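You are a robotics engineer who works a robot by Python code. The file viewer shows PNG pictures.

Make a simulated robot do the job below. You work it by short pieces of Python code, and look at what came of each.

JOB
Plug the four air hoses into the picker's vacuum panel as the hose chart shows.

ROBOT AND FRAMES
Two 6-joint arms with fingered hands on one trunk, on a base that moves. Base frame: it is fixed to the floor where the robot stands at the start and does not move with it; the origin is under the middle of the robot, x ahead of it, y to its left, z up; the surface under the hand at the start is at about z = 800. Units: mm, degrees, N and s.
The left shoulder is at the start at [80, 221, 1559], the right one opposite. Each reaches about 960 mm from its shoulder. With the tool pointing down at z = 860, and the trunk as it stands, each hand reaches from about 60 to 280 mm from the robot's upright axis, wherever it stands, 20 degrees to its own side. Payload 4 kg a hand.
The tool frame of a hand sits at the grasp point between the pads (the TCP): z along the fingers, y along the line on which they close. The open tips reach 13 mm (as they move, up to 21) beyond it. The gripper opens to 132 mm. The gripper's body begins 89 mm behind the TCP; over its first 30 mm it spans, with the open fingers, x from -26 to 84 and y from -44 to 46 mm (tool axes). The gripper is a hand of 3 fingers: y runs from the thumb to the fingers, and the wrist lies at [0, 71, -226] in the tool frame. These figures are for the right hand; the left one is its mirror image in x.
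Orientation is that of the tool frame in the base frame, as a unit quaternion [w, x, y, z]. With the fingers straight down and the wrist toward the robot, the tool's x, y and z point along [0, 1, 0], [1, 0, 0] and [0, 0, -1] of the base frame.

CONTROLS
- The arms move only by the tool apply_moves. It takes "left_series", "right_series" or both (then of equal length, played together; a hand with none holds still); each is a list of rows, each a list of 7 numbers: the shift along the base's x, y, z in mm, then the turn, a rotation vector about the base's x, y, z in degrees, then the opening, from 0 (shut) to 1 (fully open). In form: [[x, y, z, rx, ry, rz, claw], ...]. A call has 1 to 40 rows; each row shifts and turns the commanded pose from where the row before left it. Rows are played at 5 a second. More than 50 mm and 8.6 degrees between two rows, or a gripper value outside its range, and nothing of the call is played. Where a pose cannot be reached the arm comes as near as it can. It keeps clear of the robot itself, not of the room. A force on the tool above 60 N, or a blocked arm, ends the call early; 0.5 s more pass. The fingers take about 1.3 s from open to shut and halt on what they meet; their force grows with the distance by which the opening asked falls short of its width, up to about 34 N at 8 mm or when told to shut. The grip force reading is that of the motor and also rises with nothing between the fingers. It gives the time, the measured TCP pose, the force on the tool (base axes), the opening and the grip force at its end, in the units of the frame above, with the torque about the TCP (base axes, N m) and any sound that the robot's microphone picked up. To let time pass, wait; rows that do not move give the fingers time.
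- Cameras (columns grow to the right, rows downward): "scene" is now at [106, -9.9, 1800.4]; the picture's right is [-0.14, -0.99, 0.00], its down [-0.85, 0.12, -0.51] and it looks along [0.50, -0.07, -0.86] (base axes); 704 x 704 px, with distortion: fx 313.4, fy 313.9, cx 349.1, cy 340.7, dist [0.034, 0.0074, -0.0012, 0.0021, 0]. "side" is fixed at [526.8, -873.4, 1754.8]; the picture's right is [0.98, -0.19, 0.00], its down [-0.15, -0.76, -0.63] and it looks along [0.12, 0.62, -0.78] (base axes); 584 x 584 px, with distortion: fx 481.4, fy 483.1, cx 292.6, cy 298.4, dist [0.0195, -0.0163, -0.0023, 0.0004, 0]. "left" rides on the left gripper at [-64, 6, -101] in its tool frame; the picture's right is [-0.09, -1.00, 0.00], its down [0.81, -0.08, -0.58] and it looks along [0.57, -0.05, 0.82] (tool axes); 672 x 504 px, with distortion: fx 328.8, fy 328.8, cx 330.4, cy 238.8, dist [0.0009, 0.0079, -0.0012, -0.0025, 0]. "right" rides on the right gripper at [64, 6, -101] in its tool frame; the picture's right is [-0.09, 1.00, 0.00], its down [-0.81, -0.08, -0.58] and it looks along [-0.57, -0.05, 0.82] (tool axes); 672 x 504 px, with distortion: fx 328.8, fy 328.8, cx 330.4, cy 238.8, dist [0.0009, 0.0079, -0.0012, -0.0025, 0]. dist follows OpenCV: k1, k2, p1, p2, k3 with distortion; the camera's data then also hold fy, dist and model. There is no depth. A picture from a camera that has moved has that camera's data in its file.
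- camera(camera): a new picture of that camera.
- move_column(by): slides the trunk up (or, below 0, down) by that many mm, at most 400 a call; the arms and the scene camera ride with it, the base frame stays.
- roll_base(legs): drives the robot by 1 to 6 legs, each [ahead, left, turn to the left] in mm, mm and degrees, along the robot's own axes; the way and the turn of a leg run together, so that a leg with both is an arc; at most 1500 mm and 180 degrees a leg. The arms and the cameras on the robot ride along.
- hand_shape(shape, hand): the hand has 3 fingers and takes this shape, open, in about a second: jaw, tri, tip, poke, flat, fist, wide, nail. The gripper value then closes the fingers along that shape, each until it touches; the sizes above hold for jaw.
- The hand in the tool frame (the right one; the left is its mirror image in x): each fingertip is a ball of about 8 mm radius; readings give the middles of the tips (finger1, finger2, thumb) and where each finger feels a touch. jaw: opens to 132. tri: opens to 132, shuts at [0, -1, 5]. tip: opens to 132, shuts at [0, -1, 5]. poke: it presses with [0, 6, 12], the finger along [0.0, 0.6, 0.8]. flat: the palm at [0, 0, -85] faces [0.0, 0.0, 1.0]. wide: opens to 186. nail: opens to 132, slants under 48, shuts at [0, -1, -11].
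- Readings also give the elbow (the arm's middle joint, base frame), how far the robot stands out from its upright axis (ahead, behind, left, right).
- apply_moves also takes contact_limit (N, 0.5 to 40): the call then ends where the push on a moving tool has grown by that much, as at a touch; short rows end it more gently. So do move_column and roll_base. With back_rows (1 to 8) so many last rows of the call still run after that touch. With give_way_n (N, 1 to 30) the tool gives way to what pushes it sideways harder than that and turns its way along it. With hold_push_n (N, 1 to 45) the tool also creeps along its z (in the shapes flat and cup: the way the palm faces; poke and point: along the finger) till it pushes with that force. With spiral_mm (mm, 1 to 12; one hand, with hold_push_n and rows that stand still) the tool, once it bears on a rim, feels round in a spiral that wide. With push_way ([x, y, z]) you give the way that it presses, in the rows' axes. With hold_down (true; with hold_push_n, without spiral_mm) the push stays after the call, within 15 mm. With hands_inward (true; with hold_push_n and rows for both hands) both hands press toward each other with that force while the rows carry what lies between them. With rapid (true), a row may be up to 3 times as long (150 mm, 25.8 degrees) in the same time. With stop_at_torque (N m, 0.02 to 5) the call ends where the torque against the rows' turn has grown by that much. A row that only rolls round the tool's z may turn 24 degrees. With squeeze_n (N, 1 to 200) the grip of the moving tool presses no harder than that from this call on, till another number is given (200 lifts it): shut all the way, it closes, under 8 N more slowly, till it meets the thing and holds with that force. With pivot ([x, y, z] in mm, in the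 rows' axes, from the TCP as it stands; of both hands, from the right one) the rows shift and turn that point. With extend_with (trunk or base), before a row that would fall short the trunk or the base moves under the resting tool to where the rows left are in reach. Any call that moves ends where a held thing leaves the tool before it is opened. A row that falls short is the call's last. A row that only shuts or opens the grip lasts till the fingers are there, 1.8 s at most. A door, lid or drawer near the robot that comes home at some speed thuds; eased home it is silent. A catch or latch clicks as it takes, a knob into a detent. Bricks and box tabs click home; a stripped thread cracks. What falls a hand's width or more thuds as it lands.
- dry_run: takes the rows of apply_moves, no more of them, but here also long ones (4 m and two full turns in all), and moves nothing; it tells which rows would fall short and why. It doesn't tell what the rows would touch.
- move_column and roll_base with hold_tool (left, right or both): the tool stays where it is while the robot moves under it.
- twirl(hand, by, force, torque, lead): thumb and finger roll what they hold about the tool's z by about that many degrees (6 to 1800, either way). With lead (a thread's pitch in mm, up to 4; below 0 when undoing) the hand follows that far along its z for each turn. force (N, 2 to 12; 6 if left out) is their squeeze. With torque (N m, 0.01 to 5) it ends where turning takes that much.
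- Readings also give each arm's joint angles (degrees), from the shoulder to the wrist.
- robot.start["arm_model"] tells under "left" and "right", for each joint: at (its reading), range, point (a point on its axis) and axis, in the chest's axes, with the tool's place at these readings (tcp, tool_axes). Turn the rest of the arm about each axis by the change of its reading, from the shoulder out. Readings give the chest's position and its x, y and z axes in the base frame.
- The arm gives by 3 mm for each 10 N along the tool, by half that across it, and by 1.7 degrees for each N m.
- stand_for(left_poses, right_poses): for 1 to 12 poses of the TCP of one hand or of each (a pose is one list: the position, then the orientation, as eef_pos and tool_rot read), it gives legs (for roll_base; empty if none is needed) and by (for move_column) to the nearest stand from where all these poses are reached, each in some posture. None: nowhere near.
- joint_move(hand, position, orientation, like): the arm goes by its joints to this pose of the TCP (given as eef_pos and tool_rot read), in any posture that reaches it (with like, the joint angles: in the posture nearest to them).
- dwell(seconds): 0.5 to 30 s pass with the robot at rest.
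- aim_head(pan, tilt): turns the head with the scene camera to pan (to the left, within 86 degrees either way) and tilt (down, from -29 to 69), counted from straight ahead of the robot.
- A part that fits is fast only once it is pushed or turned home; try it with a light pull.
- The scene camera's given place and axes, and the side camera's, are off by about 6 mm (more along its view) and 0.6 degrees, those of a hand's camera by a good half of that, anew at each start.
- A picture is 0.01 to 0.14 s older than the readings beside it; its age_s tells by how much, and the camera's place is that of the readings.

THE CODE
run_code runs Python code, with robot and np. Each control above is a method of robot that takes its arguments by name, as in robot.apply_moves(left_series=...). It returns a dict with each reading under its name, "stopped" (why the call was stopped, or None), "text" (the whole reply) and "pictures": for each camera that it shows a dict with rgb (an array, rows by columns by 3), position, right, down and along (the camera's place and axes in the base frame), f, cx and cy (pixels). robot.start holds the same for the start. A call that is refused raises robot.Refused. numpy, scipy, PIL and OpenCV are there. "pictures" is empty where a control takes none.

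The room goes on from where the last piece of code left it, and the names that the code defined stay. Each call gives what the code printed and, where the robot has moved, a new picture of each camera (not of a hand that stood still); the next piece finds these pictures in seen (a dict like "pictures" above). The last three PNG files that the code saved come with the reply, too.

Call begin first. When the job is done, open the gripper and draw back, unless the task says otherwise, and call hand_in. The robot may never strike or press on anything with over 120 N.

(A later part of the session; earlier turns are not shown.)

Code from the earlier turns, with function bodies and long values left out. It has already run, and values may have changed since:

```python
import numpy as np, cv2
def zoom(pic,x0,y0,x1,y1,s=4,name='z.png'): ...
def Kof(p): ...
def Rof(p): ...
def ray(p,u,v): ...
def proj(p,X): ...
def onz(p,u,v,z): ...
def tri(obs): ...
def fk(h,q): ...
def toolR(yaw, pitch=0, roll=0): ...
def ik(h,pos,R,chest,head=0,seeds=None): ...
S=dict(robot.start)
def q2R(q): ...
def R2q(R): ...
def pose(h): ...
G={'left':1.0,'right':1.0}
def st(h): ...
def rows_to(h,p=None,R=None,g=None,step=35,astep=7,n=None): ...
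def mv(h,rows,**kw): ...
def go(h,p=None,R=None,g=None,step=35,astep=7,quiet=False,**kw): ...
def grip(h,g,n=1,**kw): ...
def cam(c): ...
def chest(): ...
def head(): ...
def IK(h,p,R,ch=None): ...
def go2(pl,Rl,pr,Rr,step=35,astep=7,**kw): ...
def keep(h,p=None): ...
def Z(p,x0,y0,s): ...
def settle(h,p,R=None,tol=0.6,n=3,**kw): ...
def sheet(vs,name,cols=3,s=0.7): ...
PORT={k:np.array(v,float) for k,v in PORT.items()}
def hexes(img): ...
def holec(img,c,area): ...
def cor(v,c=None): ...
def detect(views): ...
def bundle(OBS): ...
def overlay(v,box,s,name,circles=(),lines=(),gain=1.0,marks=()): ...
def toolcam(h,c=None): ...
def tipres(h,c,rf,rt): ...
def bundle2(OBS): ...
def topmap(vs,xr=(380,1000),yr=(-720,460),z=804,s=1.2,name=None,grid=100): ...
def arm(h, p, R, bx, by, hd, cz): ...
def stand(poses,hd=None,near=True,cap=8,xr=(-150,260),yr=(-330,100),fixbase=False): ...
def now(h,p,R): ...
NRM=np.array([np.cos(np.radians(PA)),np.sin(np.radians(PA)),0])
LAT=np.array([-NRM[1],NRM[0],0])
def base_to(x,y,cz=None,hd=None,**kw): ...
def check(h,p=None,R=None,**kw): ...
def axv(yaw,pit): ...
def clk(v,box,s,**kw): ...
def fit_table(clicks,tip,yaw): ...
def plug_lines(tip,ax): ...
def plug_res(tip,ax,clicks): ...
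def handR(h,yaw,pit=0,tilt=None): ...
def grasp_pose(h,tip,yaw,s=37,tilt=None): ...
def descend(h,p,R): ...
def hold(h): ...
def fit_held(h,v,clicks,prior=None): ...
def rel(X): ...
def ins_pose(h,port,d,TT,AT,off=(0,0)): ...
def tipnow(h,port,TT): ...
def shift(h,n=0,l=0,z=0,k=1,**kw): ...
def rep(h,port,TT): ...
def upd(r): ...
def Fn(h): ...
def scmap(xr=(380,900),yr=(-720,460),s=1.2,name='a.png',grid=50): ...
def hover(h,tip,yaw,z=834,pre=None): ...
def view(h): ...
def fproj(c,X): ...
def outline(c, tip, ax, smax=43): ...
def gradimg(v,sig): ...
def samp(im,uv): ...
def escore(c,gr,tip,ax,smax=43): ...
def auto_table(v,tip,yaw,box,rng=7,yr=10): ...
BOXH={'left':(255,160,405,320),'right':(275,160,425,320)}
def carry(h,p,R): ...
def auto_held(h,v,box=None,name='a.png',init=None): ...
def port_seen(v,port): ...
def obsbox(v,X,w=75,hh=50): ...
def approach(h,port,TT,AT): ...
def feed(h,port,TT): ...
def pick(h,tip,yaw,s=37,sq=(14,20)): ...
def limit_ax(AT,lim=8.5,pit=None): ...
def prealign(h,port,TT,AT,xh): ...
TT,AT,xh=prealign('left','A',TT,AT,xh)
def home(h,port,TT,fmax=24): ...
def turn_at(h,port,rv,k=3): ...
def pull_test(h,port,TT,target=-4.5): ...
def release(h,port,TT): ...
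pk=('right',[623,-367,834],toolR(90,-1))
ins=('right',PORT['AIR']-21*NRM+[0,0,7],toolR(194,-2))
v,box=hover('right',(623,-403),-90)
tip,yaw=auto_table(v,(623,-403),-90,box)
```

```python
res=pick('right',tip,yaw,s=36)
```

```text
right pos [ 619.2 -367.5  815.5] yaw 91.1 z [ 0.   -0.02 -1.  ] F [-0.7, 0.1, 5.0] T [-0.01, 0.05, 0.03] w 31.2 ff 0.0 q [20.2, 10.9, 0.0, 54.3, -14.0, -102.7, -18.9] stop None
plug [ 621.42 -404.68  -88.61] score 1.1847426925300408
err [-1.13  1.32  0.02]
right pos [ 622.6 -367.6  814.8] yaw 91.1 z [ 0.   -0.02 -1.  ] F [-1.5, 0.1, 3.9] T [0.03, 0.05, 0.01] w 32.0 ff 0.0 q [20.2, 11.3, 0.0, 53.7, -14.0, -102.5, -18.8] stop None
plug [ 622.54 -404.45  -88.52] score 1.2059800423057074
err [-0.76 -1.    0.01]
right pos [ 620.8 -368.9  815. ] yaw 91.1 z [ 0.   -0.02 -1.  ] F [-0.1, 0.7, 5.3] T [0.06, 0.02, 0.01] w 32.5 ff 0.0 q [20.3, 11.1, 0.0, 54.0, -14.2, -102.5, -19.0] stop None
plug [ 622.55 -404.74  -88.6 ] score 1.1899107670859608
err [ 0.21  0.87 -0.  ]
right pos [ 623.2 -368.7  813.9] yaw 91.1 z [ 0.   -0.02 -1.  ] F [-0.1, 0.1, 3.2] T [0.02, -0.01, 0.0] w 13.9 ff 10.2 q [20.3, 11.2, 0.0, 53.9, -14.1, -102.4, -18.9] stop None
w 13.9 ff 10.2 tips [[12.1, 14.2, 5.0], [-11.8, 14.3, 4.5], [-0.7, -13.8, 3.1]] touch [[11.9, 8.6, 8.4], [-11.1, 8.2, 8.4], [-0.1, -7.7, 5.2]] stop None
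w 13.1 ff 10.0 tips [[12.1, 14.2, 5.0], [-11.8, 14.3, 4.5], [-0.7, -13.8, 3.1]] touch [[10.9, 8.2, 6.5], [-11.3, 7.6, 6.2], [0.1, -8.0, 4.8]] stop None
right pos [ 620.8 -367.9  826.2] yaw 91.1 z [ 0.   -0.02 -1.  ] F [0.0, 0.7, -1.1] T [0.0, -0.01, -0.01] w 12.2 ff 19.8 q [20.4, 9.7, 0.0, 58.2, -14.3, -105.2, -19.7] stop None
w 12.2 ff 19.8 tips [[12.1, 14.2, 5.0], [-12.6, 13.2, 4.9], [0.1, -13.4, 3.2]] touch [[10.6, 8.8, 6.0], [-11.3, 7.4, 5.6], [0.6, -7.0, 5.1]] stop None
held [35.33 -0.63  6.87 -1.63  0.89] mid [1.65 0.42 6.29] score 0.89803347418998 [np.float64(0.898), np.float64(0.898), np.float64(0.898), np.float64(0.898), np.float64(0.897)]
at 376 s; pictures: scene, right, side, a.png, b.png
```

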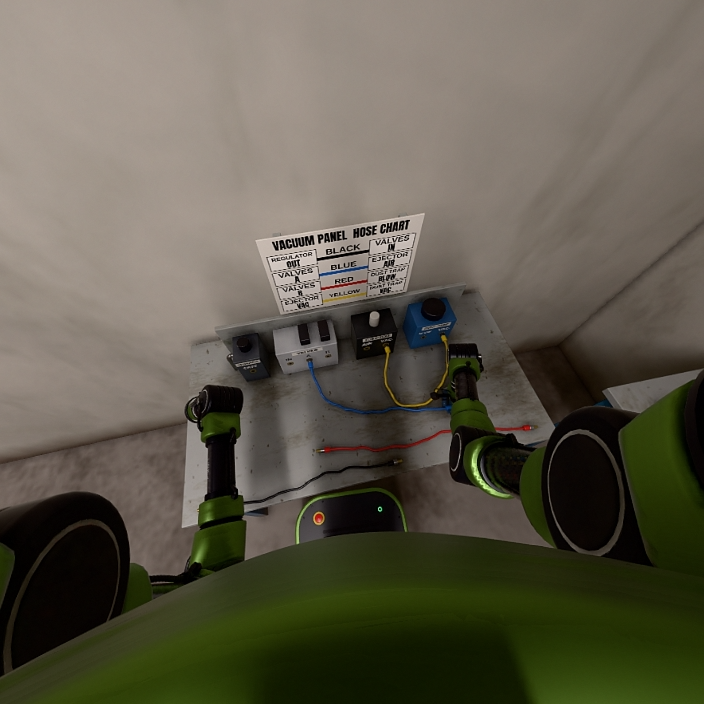

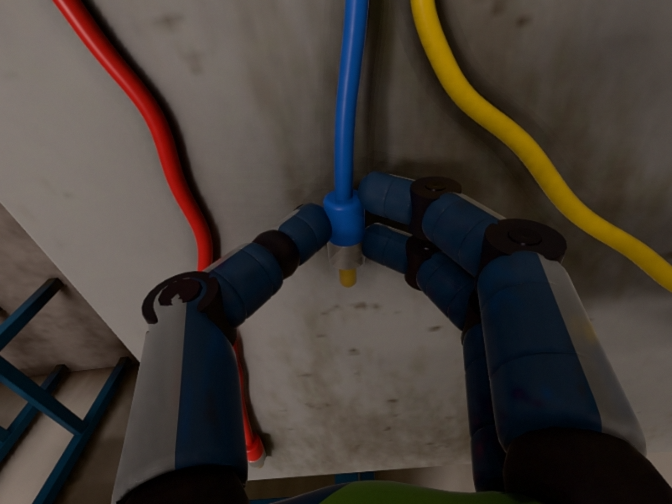

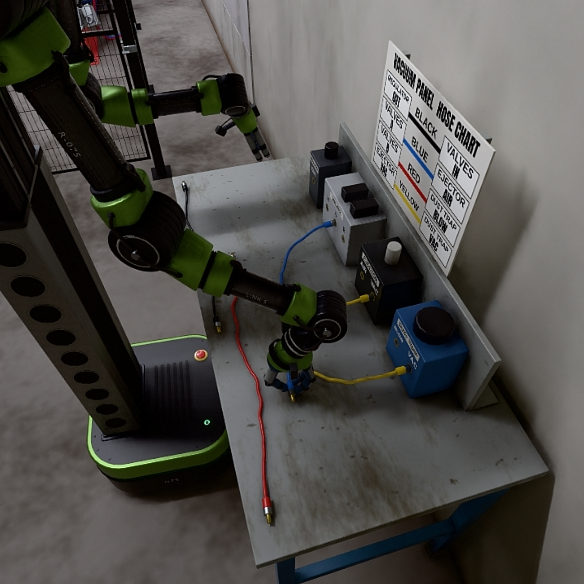

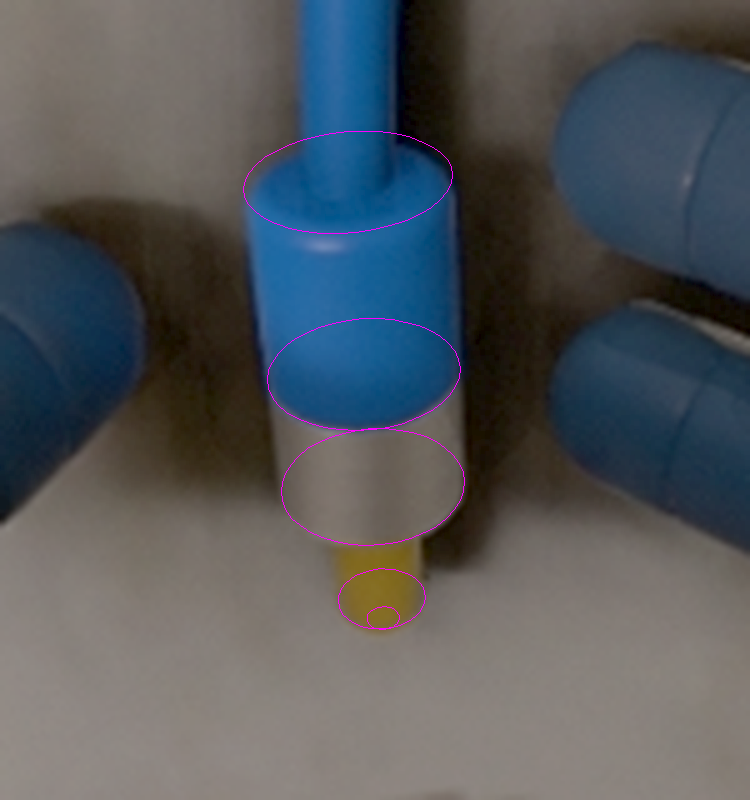

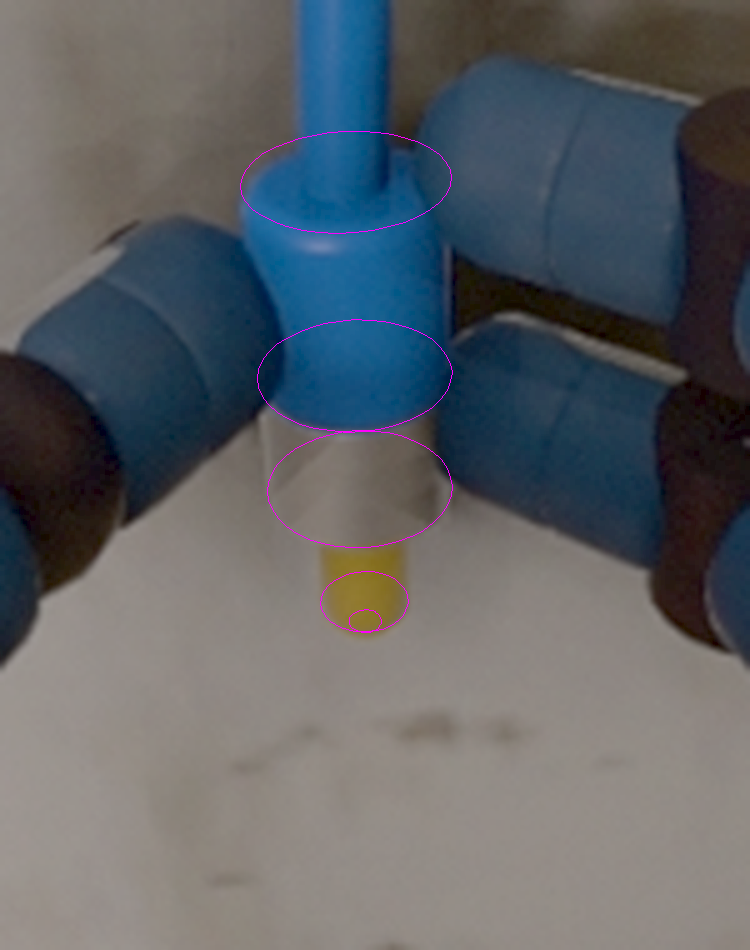

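```python
carry('right',[660,-290,850],toolR(120,-1)) and carry('right',[715,-170,878],toolR(165,-1)) and carry('right',[785,-136,882],toolR(188,-2))
upd(robot.dwell(seconds=0.6));v=view('right')
TT,AT,xh=auto_held('right',v);port_seen(v,'AIR');print(now('right',*ins_pose('right','AIR',-18,TT,AT)))
```

```text
[ 10.  -3.  10.  62. 105.]
every row is in reach
right pos [ 659.6 -290.1  851.4] yaw 120.2 z [ 0.01 -0.02 -1.  ] F [0.4, 0.0, -0.3] T [0.01, 0.0, 0.0] w 12.2 ff 20.0 q [3.8, 8.6, 0.0, 64.2, -22.5, -106.2, -32.9] stop None
w 12.2 ff 20.0 tips [[12.1, 14.2, 5.0], [-12.6, 13.2, 4.9], [0.1, -13.4, 3.2]] touch [[9.5, 8.3, 6.2], [-11.2, 7.7, 5.1], [0.2, -7.8, 4.2]] stop None
[17. 17. 13. 63. 98.]
every row is in reach
right pos [ 715.1 -173.   876.2] yaw 165.1 z [ 0.01 -0.   -1.  ] F [0.4, 0.0, -0.3] T [0.02, -0.01, 0.03] w 13.0 ff 19.6 q [-15.8, 11.6, 0.0, 64.8, -34.0, -97.6, -56.6] stop None
w 13.0 ff 19.6 tips [[12.6, 13.0, 5.1], [-12.6, 13.2, 4.9], [-0.7, -13.7, 3.1]] touch [[9.1, 8.2, 5.1], [-11.0, 8.4, 6.3], [-0.2, -8.3, 4.5]] stop None
[15. 19. 21. 51. 82.]
every row is in reach
right pos [ 783.9 -132.5  879.1] yaw -171.9 z [ 0.04  0.01 -1.  ] F [-0.1, 1.0, 0.8] T [0.02, 0.0, 0.0] w 13.0 ff 19.9 q [-19.1, 19.9, 0.0, 53.7, -39.8, -83.0, -69.2] stop None
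w 13.0 ff 19.9 tips [[12.6, 13.0, 5.1], [-12.6, 13.2, 4.9], [-0.7, -13.7, 3.1]] touch [[11.1, 8.5, 4.2], [-11.5, 7.3, 6.4], [-0.4, -7.6, 4.1]] stop None
held [35.3  -0.89  6.4  -1.32  0.77] mid [ 1.68 -0.04  5.9 ] score 0.9917444889151483 [np.float64(0.992), np.float64(0.992), np.float64(0.992), np.float64(0.992), np.float64(0.992)]
port seen - model: l,z 0.82 -2.16
[ 2. 18. 36. 27. 76.]
at 384 s; pictures: scene, right, side, a.png
```

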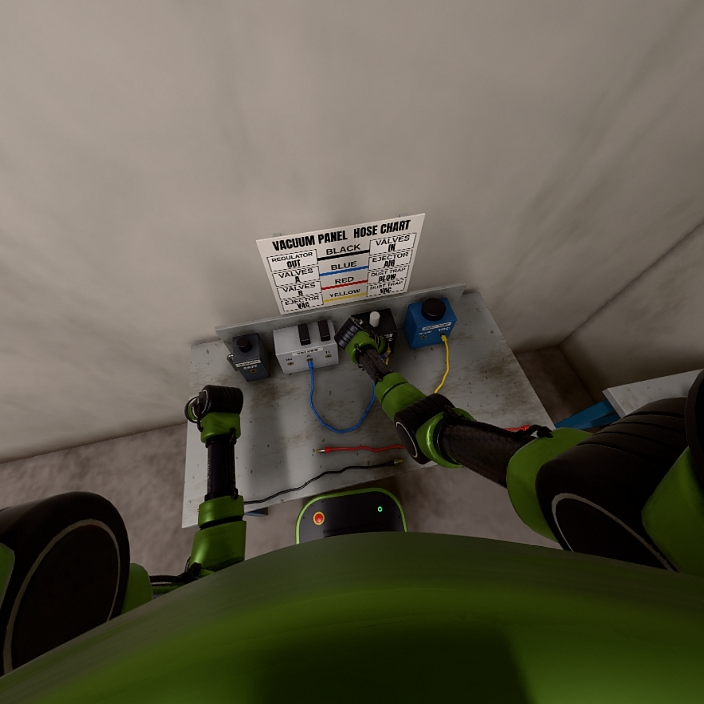

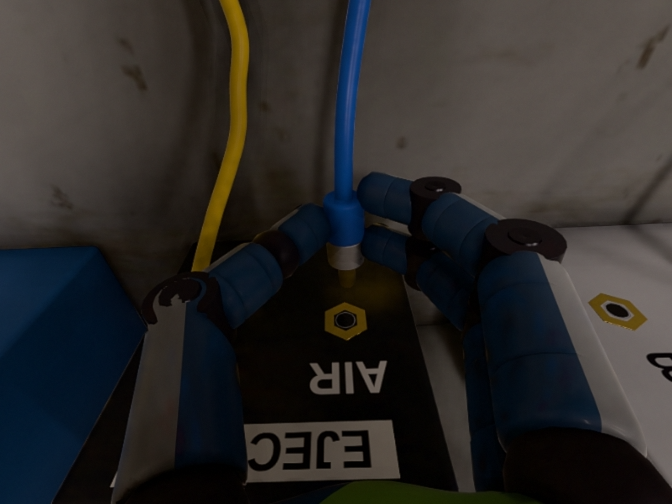

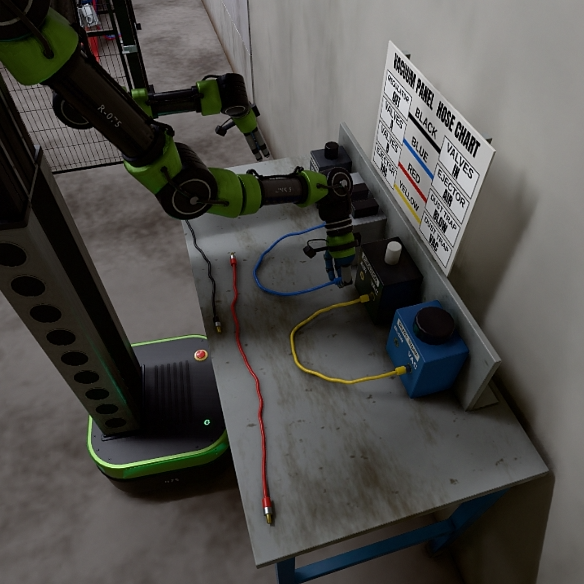

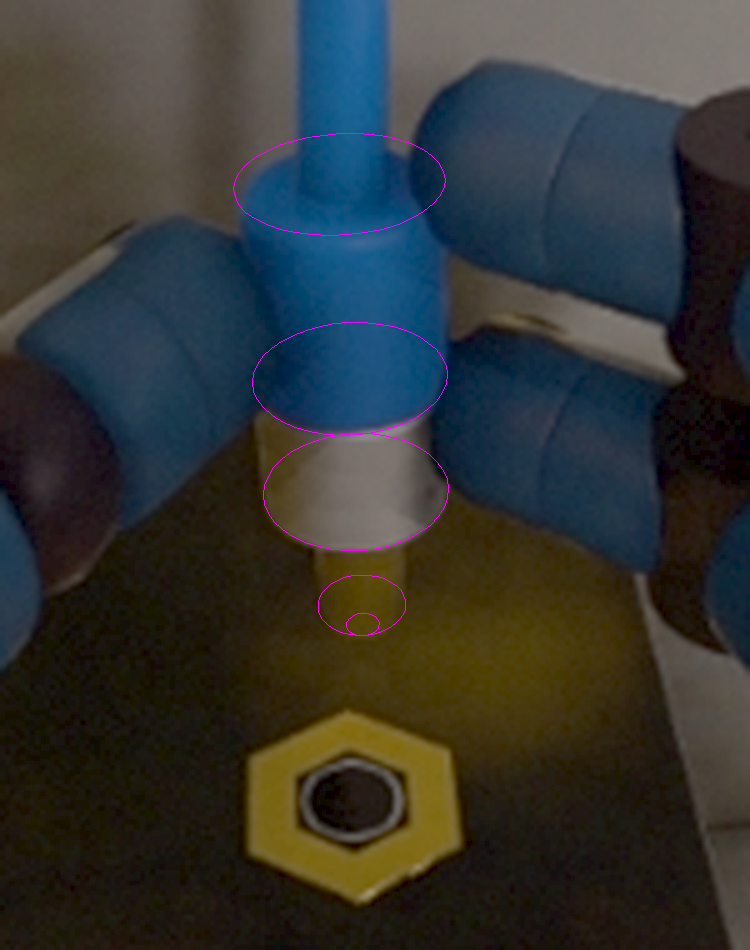

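```python
upd(robot.move_column(by=-80,hold_tool='both'));print(chest(),S['stopped'])
def limit_ax(AT,lim=13):
    sg=np.sign(AT[0]);y=np.clip(np.degrees(np.arctan2(AT[1],abs(AT[0]))),-lim,lim);z=np.degrees(np.arctan2(AT[2],abs(AT[0])))
    z=np.clip(z,1.0,3.5)
    a=np.array([sg,np.tan(np.radians(y)),np.tan(np.radians(z))]);return a/np.linalg.norm(a)
TT,AT,xh=prealign('right','AIR',TT,AT,xh)
approach('right','AIR',TT,limit_ax(AT))
```

```text
[ 231.3   -6.6 1501.9] None
held [35.77 -0.92  6.53 -0.95  0.08] mid [ 1.22 -0.3   6.48] score 0.9066877688541328 [np.float64(0.907)]
[20. 19. 20. 67. 95.] [18. 18. 26. 58. 92.]
port seen - model: l,z 0.76 -0.28
port seen - model: l,z 0.88 0.77
port seen - model: l,z -0.18 -0.44
port seen - model: l,z 1.28 1.25
[[ 6.9   0.59 -2.15]
 [ 5.13  0.31 -1.29]
 [ 5.8  -0.1  -1.13]
 [ 6.43  0.81 -1.89]]
tip n,l,z [-3.18 -0.16  1.21] F n,l,z [-0.23 -0.28  0.6 ] T [0.02, -0.01, -0.03] w 13.0 ff 20.0 | None []
at 395 s; pictures: scene, right, side, b.png, a.png
```

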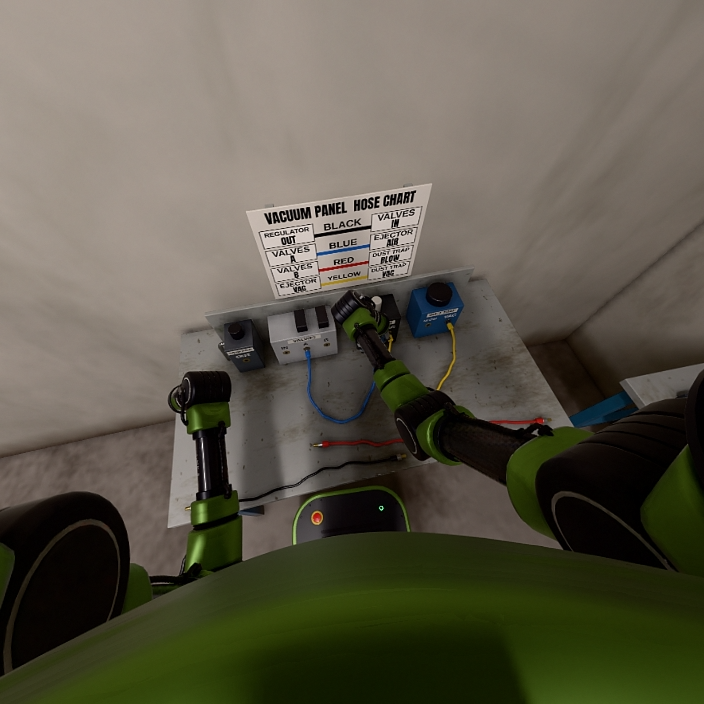

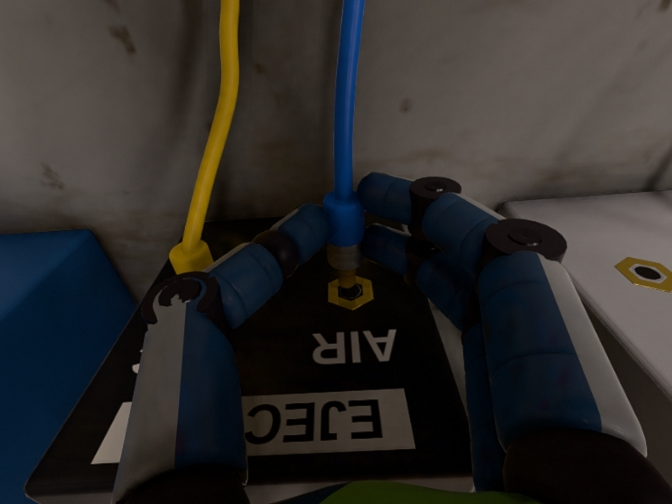

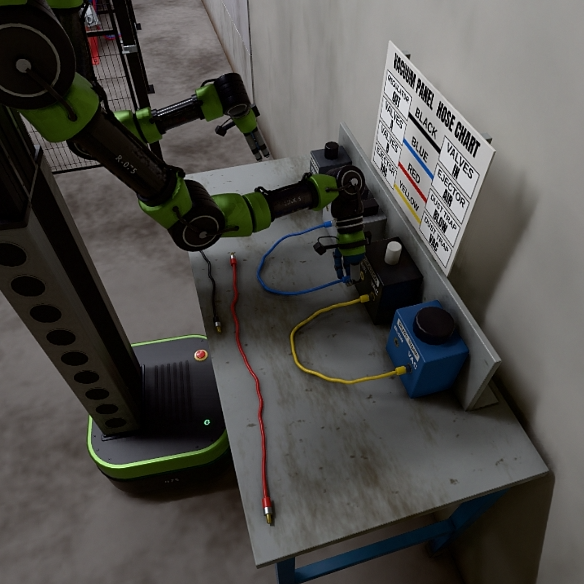

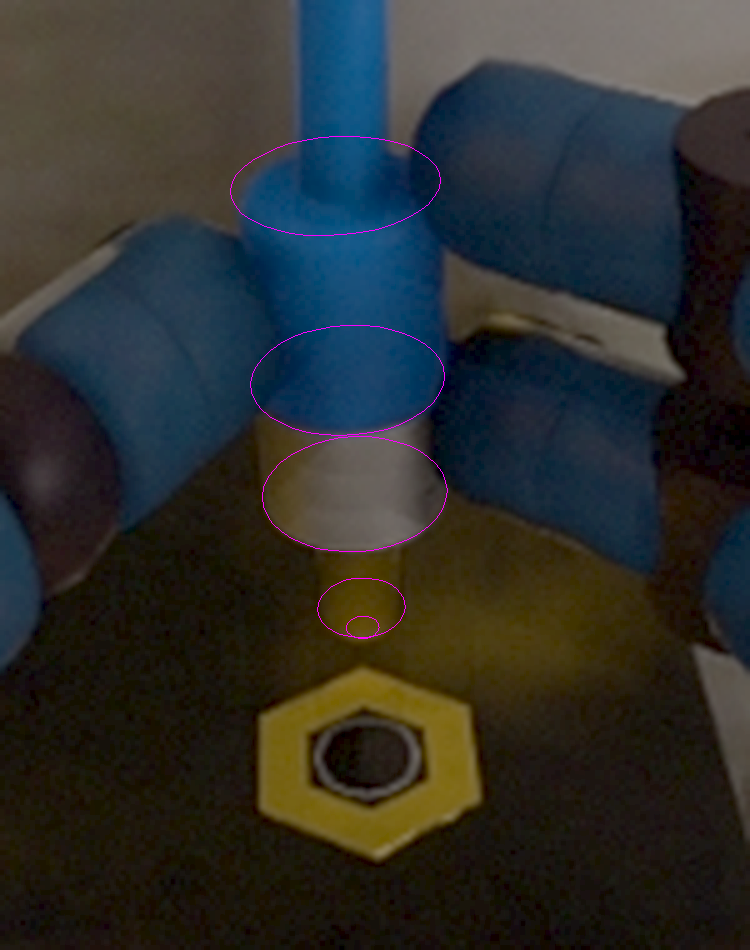

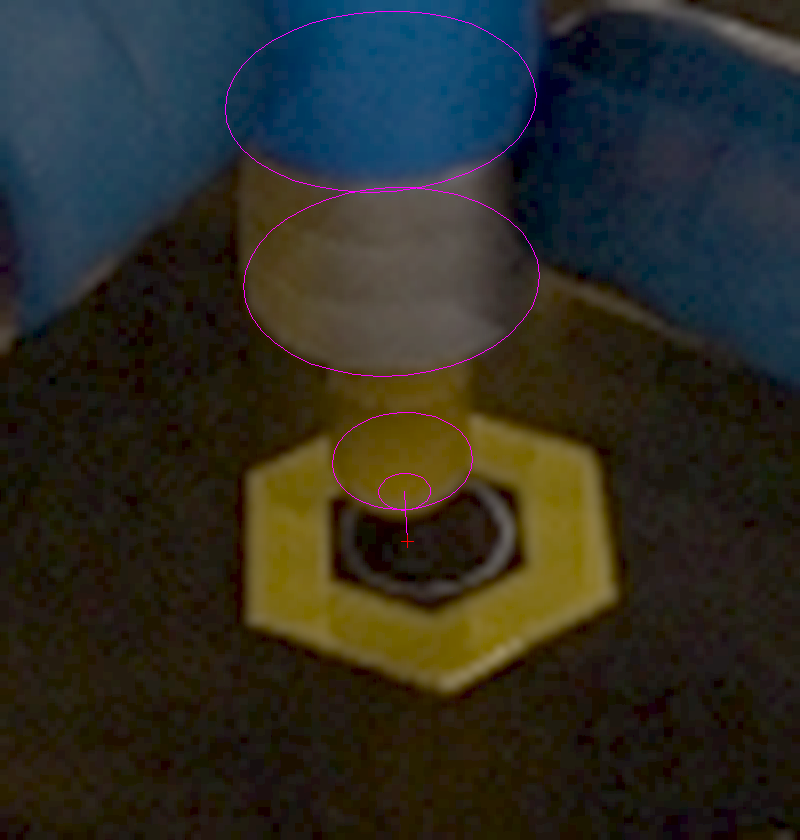

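```python
h='right';port='AIR'
turn_at(h,port,[0,0,1.3],k=1);shift(h,0,1.3,-0.3);upd(robot.dwell(seconds=0.5));rep(h,port,TT)
feed(h,port,TT)
if tipnow(h,port,TT)[0]>5.5: ok=home(h,port,TT,fmax=19)
```

```text
tip n,l,z [-4.59  0.44 -0.09] F n,l,z [-0.78 -0.73 -0.6 ] T [0.02, 0.03, -0.02] w 13.0 ff 20.4 | None []
tip n,l,z [-0.88  2.38 -0.19] F n,l,z [0.42 0.16 0.  ] T [0.01, -0.01, -0.02] w 13.0 ff 20.1 | None []
tip n,l,z [0.9  0.09 0.71] F n,l,z [ 0.54 -0.66 -0.4 ] T [-0.01, -0.01, -0.05] w 13.0 ff 19.7 | None []
tip n,l,z [3.5  1.04 0.24] F n,l,z [-1.72 -1.13 -1.1 ] T [0.0, 0.02, -0.07] w 13.1 ff 20.0 | None []
tip n,l,z [6.22 1.17 0.04] F n,l,z [-3.55 -0.35  0.5 ] T [-0.04, 0.0, -0.04] w 12.5 ff 20.2 | None []
tip n,l,z [8.2  1.87 0.74] F n,l,z [-3.32 -0.07 -0.5 ] T [-0.02, -0.01, -0.01] w 12.4 ff 20.4 | None []
tip n,l,z [8.4  1.85 0.84] F n,l,z [-3.11  1.01 -1.2 ] T [0.01, -0.01, -0.02] w 12.4 ff 20.0 | None []
w 12.4 ff 20.0 tips [[11.2, 12.7, 4.3], [-12.2, 11.2, 4.8], [-0.7, -13.7, 3.1]] touch [[9.8, 7.3, 5.5], [-10.9, 7.5, 6.2], [-0.2, -7.8, 4.5]] stop None
tip n,l,z [10.31  0.86  0.84] F n,l,z [-3.91  0.09  0.  ] T [0.0, -0.02, -0.01] w 12.4 ff 19.9 | None []
tip n,l,z [11.41  0.98 -1.  ] F n,l,z [-6.65 -0.14  1.  ] T [0.01, 0.05, 0.0] w 12.6 ff 20.2 | None []
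tip n,l,z [12.9   1.93 -1.27] F n,l,z [-10.77  -0.13   1.1 ] T [0.01, 0.05, -0.02] w 12.5 ff 20.1 | None []
tip n,l,z [13.78  0.63 -0.28] F n,l,z [-12.7   -0.34   1.6 ] T [0.03, 0.02, -0.01] w 12.6 ff 19.9 | None []
tip n,l,z [15.56  1.35 -0.58] F n,l,z [-13.91   0.58   3.1 ] T [0.01, 0.05, 0.0] w 13.0 ff 19.3 | None []
tip n,l,z [17.02 -0.1  -0.28] F n,l,z [-12.81   0.57   2.3 ] T [0.02, 0.05, -0.01] w 12.6 ff 19.9 | None []
tip n,l,z [18.66  1.43 -0.75] F n,l,z [-16.04   0.4    4.1 ] T [0.0, -0.03, 0.07] w 12.6 ff 20.1 | None []
tip n,l,z [18.57  0.51 -0.57] F n,l,z [-19.01   0.89   5.8 ] T [0.04, -0.12, 0.15] w 13.2 ff 20.0 | None []
tip n,l,z [18.67  0.48 -0.58] F n,l,z [-20.07   0.29   5.3 ] T [0.05, -0.11, 0.17] w 13.3 ff 19.9 | None []
w 13.3 ff 19.9 tips [[11.8, 12.4, 3.9], [-11.7, 12.2, 5.3], [-0.5, -13.5, 3.0]] touch [[12.5, 7.6, 4.6], [-12.6, 8.3, 5.5], [-0.7, -7.4, 4.3]] stop None
SNAPPED False
at 409 s; pictures: scene, right, side, b.png, a.png
```

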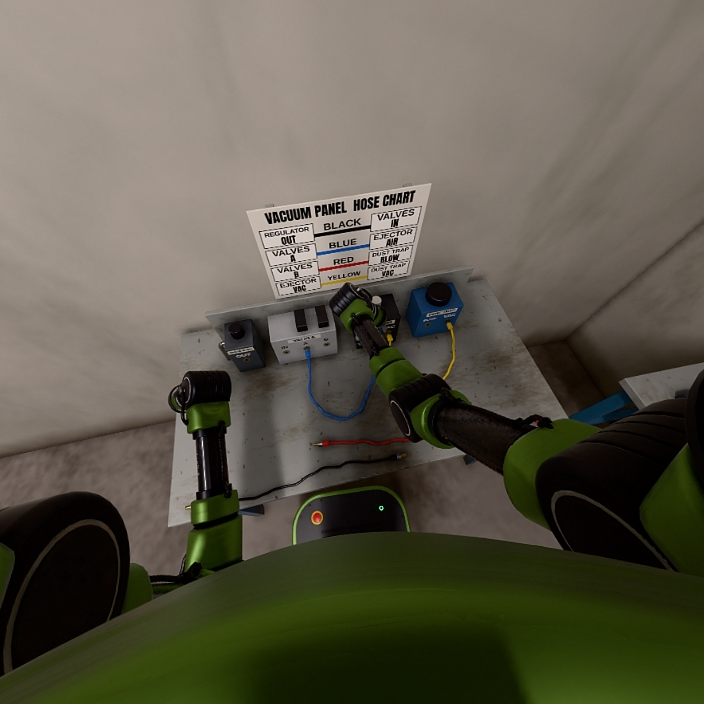

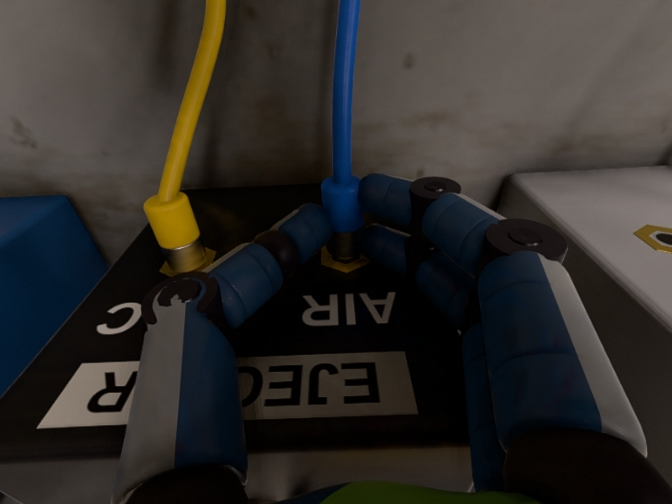

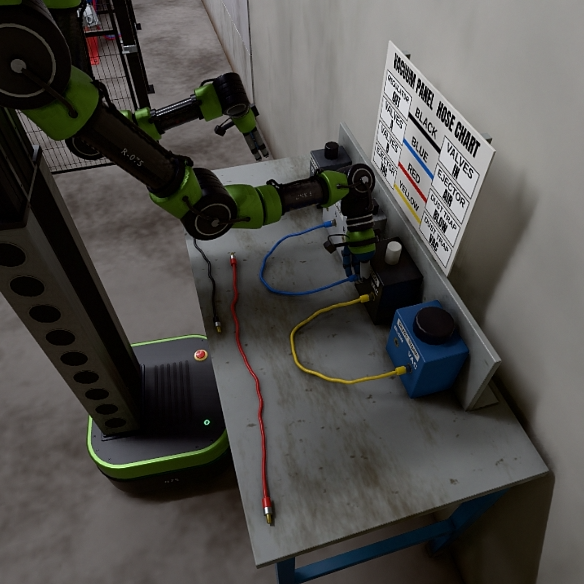

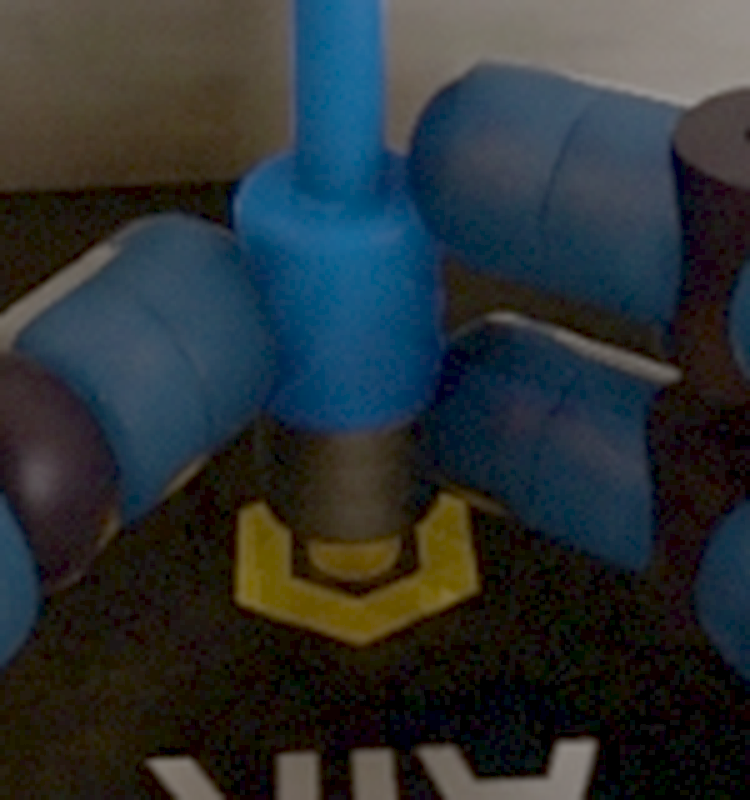

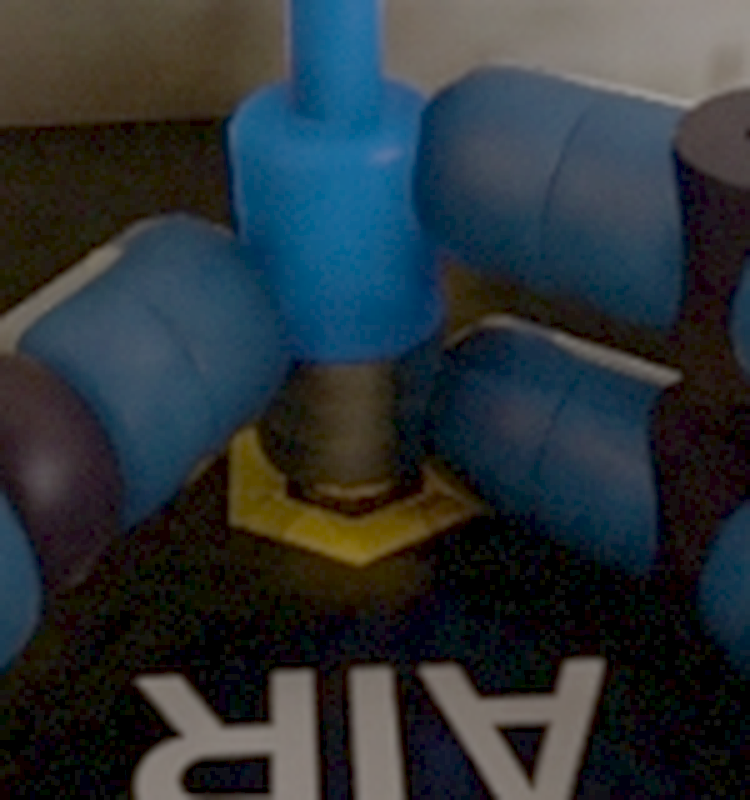

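```python
shift(h,-6,k=2);rep(h,port,TT)
grip(h,0.19,2);upd(robot.dwell(seconds=0.5));rep(h,port,TT)
TT2=np.array([-38.2,-2.5,5.8]);AT2=np.array([-1,-np.tan(np.radians(7.5)),0.02]);AT2/=np.linalg.norm(AT2)
p,R=ins_pose(h,port,-11.5,TT2,AT2,off=(0.6,0));print(p-pose(h)[0])
go(h,p,R,step=3,astep=2,contact_limit=4);upd(robot.dwell(seconds=0.6));rep(h,port,TT2)
v=view(h);t,a,x_=auto_held(h,v,name='a.png');port_seen(v,port)
e=v['pos']+v['R']@t-PORT[port];print('tip depth etc',e@NRM,e@LAT,e[2])
```

```text
tip n,l,z [18.28  0.44 -0.3 ] F n,l,z [-9.87  0.78  2.4 ] T [-0.01, -0.03, 0.07] w 13.7 ff 19.9 | None []
tip n,l,z [17.87 -0.64 -1.1 ] F n,l,z [ 0.21  0.08 -0.8 ] T [-0.02, 0.01, 0.0] w 22.3 ff 0.1 | None []
[-8.7  -1.74 -0.03]
right pos [ 822.  -130.3  882.1] yaw -166.9 z [ 0.03  0.01 -1.  ] F [0.0, 0.1, 0.4] T [-0.02, 0.03, -0.01] w 26.3 ff 0.0 q [-17.8, 21.8, 0.0, 64.8, -39.8, -89.5, -82.7] stop None
tip n,l,z [14.84  1.37  2.05] F n,l,z [ 0.27 -0.33 -0.8 ] T [-0.01, -0.01, 0.03] w 26.4 ff 0.1 | None []
held [34.09 -3.37  9.06 -5.92  4.34] mid [2.61 0.44 6.28] score 0.8409271718020507 [np.float64(0.804), np.float64(0.804), np.float64(0.841), np.float64(0.793), np.float64(0.804)]
port not found
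tip depth etc 10.970947048706423 -0.0032675203036542978 -1.3346573896070595
at 414 s; pictures: scene, right, side, a.png
```

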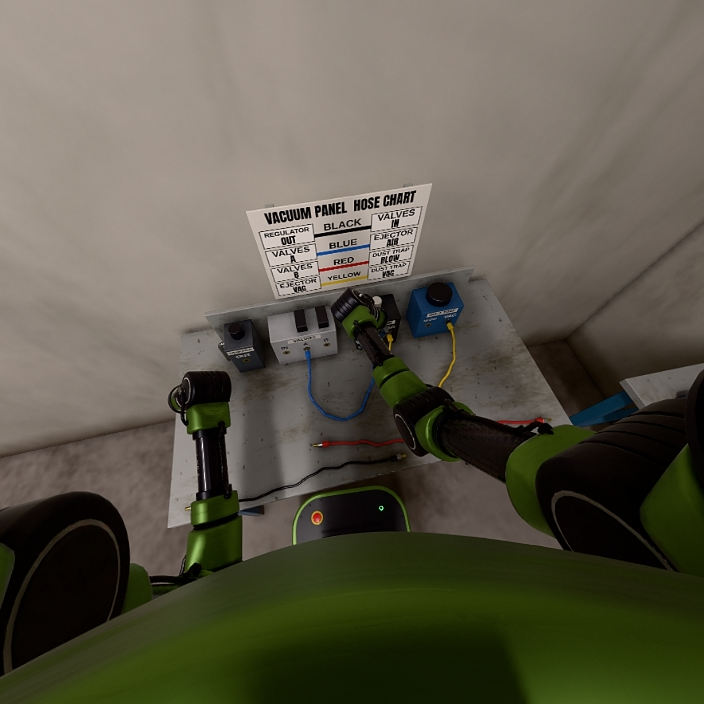

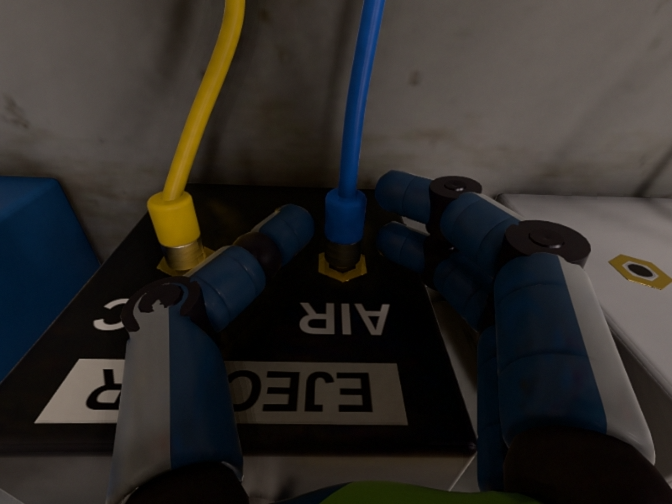

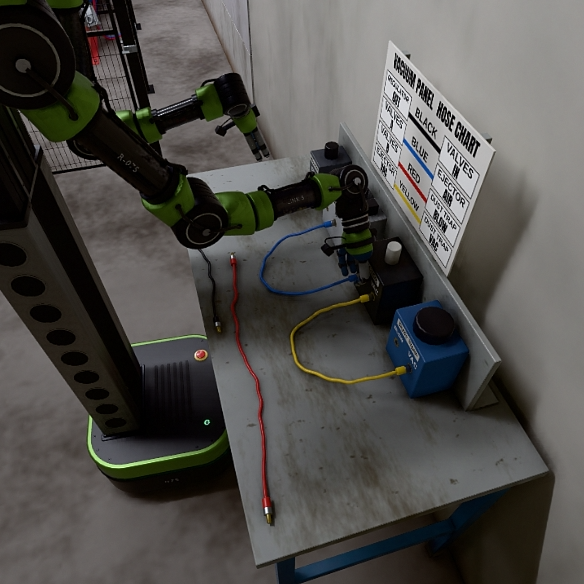

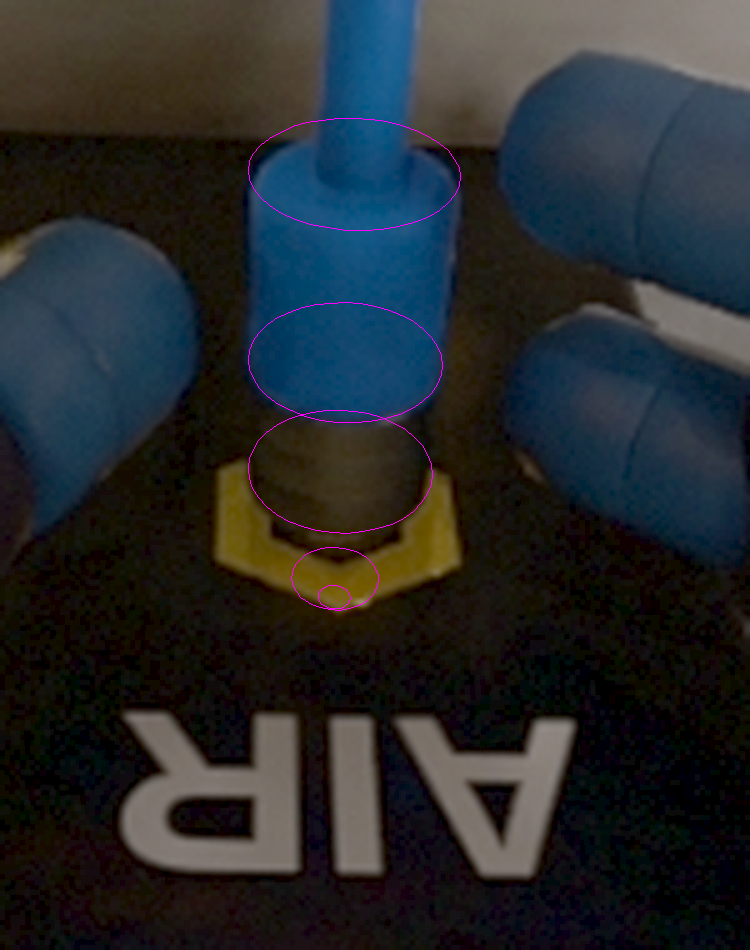

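```python
shift(h,-4,-0.3,-2,k=2);upd(robot.dwell(seconds=0.6));rep(h,port,TT2)
G[h]=0;mv(h,[[0,0,0,0,0,0,0]]*4,squeeze_n=12);mv(h,[[0,0,0,0,0,0,0]]*4,squeeze_n=20);hold(h);rep(h,port,TT2)
v=view(h);overlay(v,BOXH[h],5,'b.png',gain=2.0)
tc=S.get('right_touch')
if tc and all(tc) and tc[0][0]<9.5: ok=home(h,port,TT2,fmax=21)
```

```text
tip n,l,z [10.26  1.72 -0.35] F n,l,z [ 0.21  0.08 -0.1 ] T [0.0, 0.01, -0.01] w 26.4 ff 0.0 | None []
w 8.0 ff 17.6 tips [[13.1, 8.6, 6.6], [-12.2, 12.3, 4.7], [0.2, -13.6, 3.2]] touch [[5.0, 7.3, 4.5], [-10.9, 6.7, 5.2], [-1.0, -8.1, 5.8]] stop None
tip n,l,z [9.98 2.06 0.07] F n,l,z [-0.59  1.16  0.4 ] T [0.02, -0.01, -0.03] w 8.0 ff 17.6 | None []
tip n,l,z [10.17  1.96 -0.21] F n,l,z [-5.12  0.01  2.1 ] T [0.04, 0.06, -0.04] w 8.0 ff 20.1 | None []
tip n,l,z [10.36  1.93 -0.48] F n,l,z [-8.07  0.7   3.4 ] T [0.0, 0.08, -0.08] w 8.1 ff 19.7 | None []
tip n,l,z [10.62  1.78 -0.76] F n,l,z [-12.75   1.17   3.7 ] T [0.03, 0.07, -0.05] w 8.2 ff 20.1 | None []
tip n,l,z [12.52  0.8  -1.63] F n,l,z [-15.48   1.95   4.4 ] T [0.05, 0.11, 0.01] w 8.2 ff 20.1 | None []
tip n,l,z [12.79  0.74 -1.99] F n,l,z [-19.55   1.45   6.1 ] T [0.06, 0.08, -0.04] w 8.3 ff 20.4 | None []
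>> heard: snap
tip n,l,z [15.43 -0.21 -1.01] F n,l,z [-15.9   -0.22   3.7 ] T [0.01, 0.1, -0.02] w 8.4 ff 19.8 | None [('heard', 'snap')]
tip n,l,z [15.43 -0.21 -1.01] F n,l,z [-16.54   0.44   3.7 ] T [-0.03, 0.1, -0.04] w 8.4 ff 20.2 | None []
w 8.4 ff 20.2 tips [[13.1, 8.6, 6.6], [-12.0, 13.2, 5.1], [-0.5, -12.3, 2.1]] touch [[5.8, 8.7, 4.4], [-10.9, 8.4, 5.2], [-1.0, -6.5, 3.6]] stop None
SNAPPED True
at 424 s; pictures: scene, right, side, b.png, a.png
```

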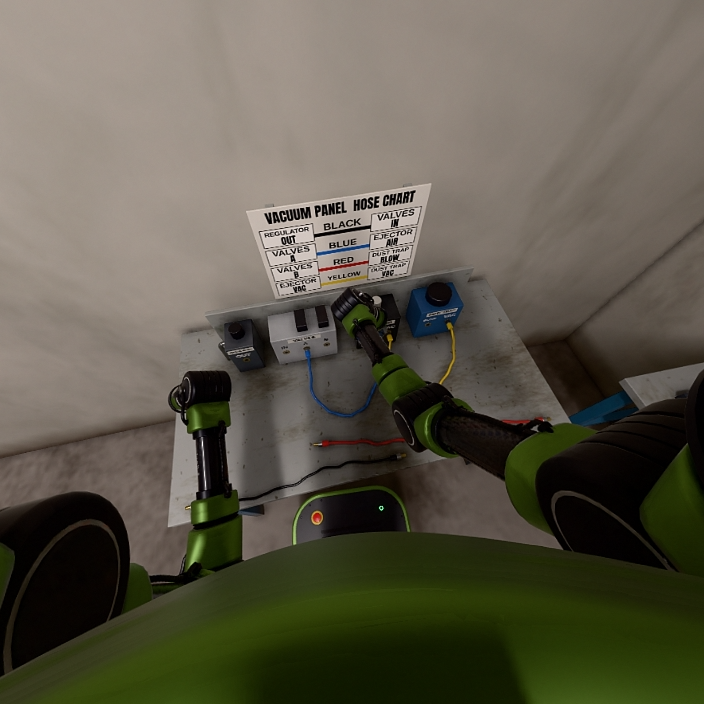

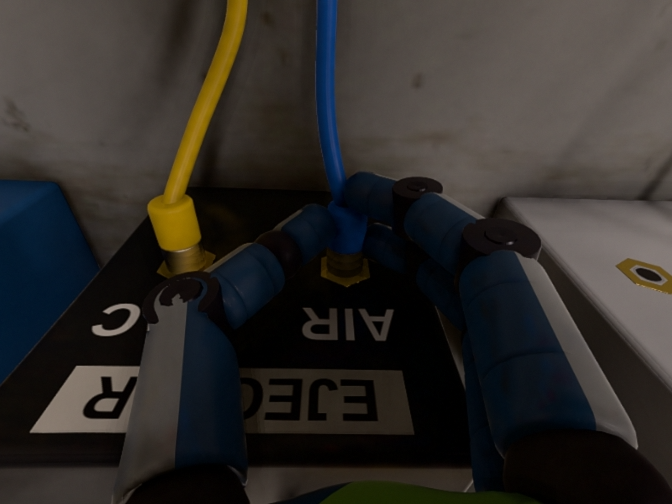

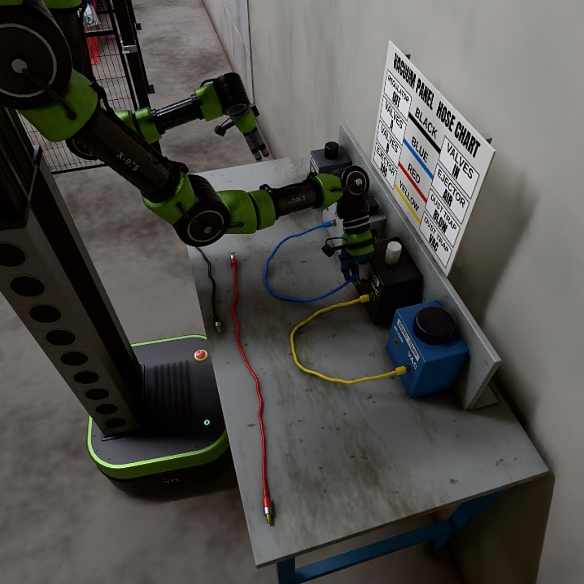

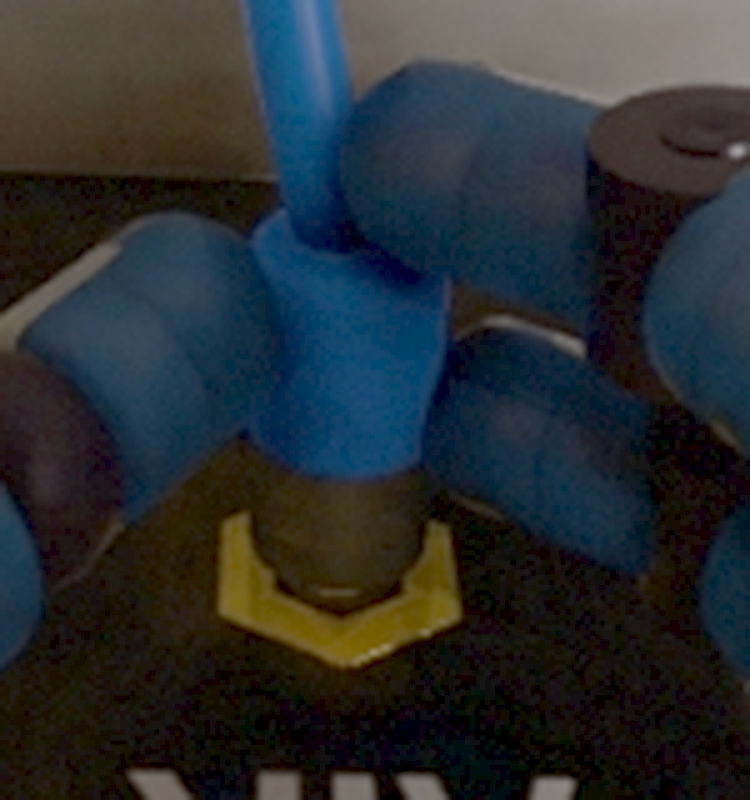

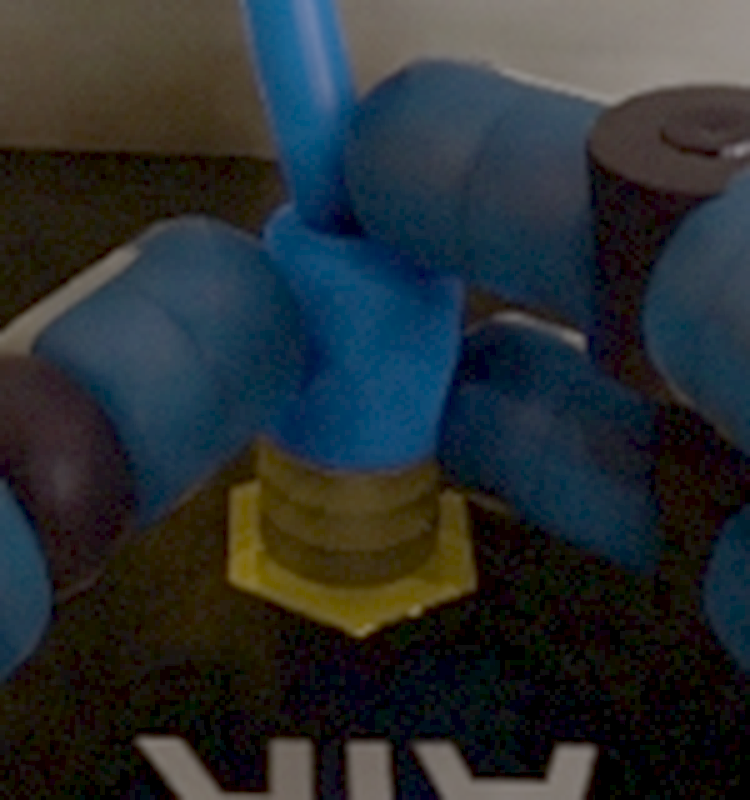

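```python
pull_test(h,port,TT2);release(h,port,TT2)
go('right',[670,-250,950],toolR(185,-20),quiet=True)
scmap()
pk=('left',[543,41,834],toolR(90,1));ins=('left',PORT['B']-21*NRM+[0,0,7],toolR(-3,2))
stand([pk],xr=(-150,240));stand([ins],xr=(-150,240),cap=12);stand([pk,ins],xr=(-150,240));
pk=('right',[543,41,834],toolR(270,-1));ins=('right',PORT['B']-21*NRM+[0,0,7],toolR(194,-2));stand([pk,ins],xr=(-150,240));
```

```text
tip n,l,z [15.08 -0.14 -0.48] F n,l,z [-7.72 -0.84  2.5 ] T [-0.01, 0.07, -0.03] w 8.4 ff 20.2 | None []
tip n,l,z [14.32  1.14  0.17] F n,l,z [ 2.36 -1.54  1.6 ] T [0.03, 0.02, -0.05] w 8.3 ff 20.7 | None []
tip n,l,z [13.97  1.58  0.35] F n,l,z [ 4.81 -1.18  2.3 ] T [-0.01, 0.03, -0.06] w 8.2 ff 20.1 | None []
tip n,l,z [14.33  1.51 -0.08] F n,l,z [-4.4  -0.77  2.8 ] T [0.01, 0.07, -0.04] w 8.2 ff 19.9 | None []
tip n,l,z [14.06  1.84  0.02] F n,l,z [-1.97 -1.61 -0.3 ] T [-0.02, 0.08, -0.05] w 8.2 ff 20.5 | None []
right pos [ 820.9 -129.9  880.2] yaw -166.9 z [ 0.03  0.01 -1.  ] F [-0.4, 0.1, -0.1] T [0.01, -0.01, -0.03] w 30.2 ff 0.0 q [-18.0, 21.7, 0.0, 64.6, -39.8, -89.3, -82.4] stop None
right pos [ 766.  -136.2  912.5] yaw -166.9 z [ 0.03  0.01 -1.  ] F [0.7, 0.9, 0.3] T [0.0, -0.04, 0.02] w 30.1 ff 0.1 q [-19.5, 12.1, 0.0, 83.7, -40.1, -97.6, -87.3] stop None
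stand 230.0 -10.0 0.1 1580.0 margin 8.5 [[9.0, -30.0, 0.0, 71.0, 106.0]]
stand 230.0 -10.0 0.1 1500.0 margin 12.8 [[13.0, -29.0, 32.0, 48.0, 97.0]]
stand 240.0 -330.0 0.1 1580.0 margin 7.9 [[8.0, 26.0, -3.0, 75.0, 107.0], [16.0, 5.0, 20.0, 53.0, 71.0]]
stand 230.0 -10.0 0.1 1500.0 margin 12.5 [[22.0, 58.0, -10.0, 95.0, 66.0], [13.0, 32.0, 33.0, 47.0, 92.0]]
at 436 s; pictures: scene, right, side, b.png, a.png
```

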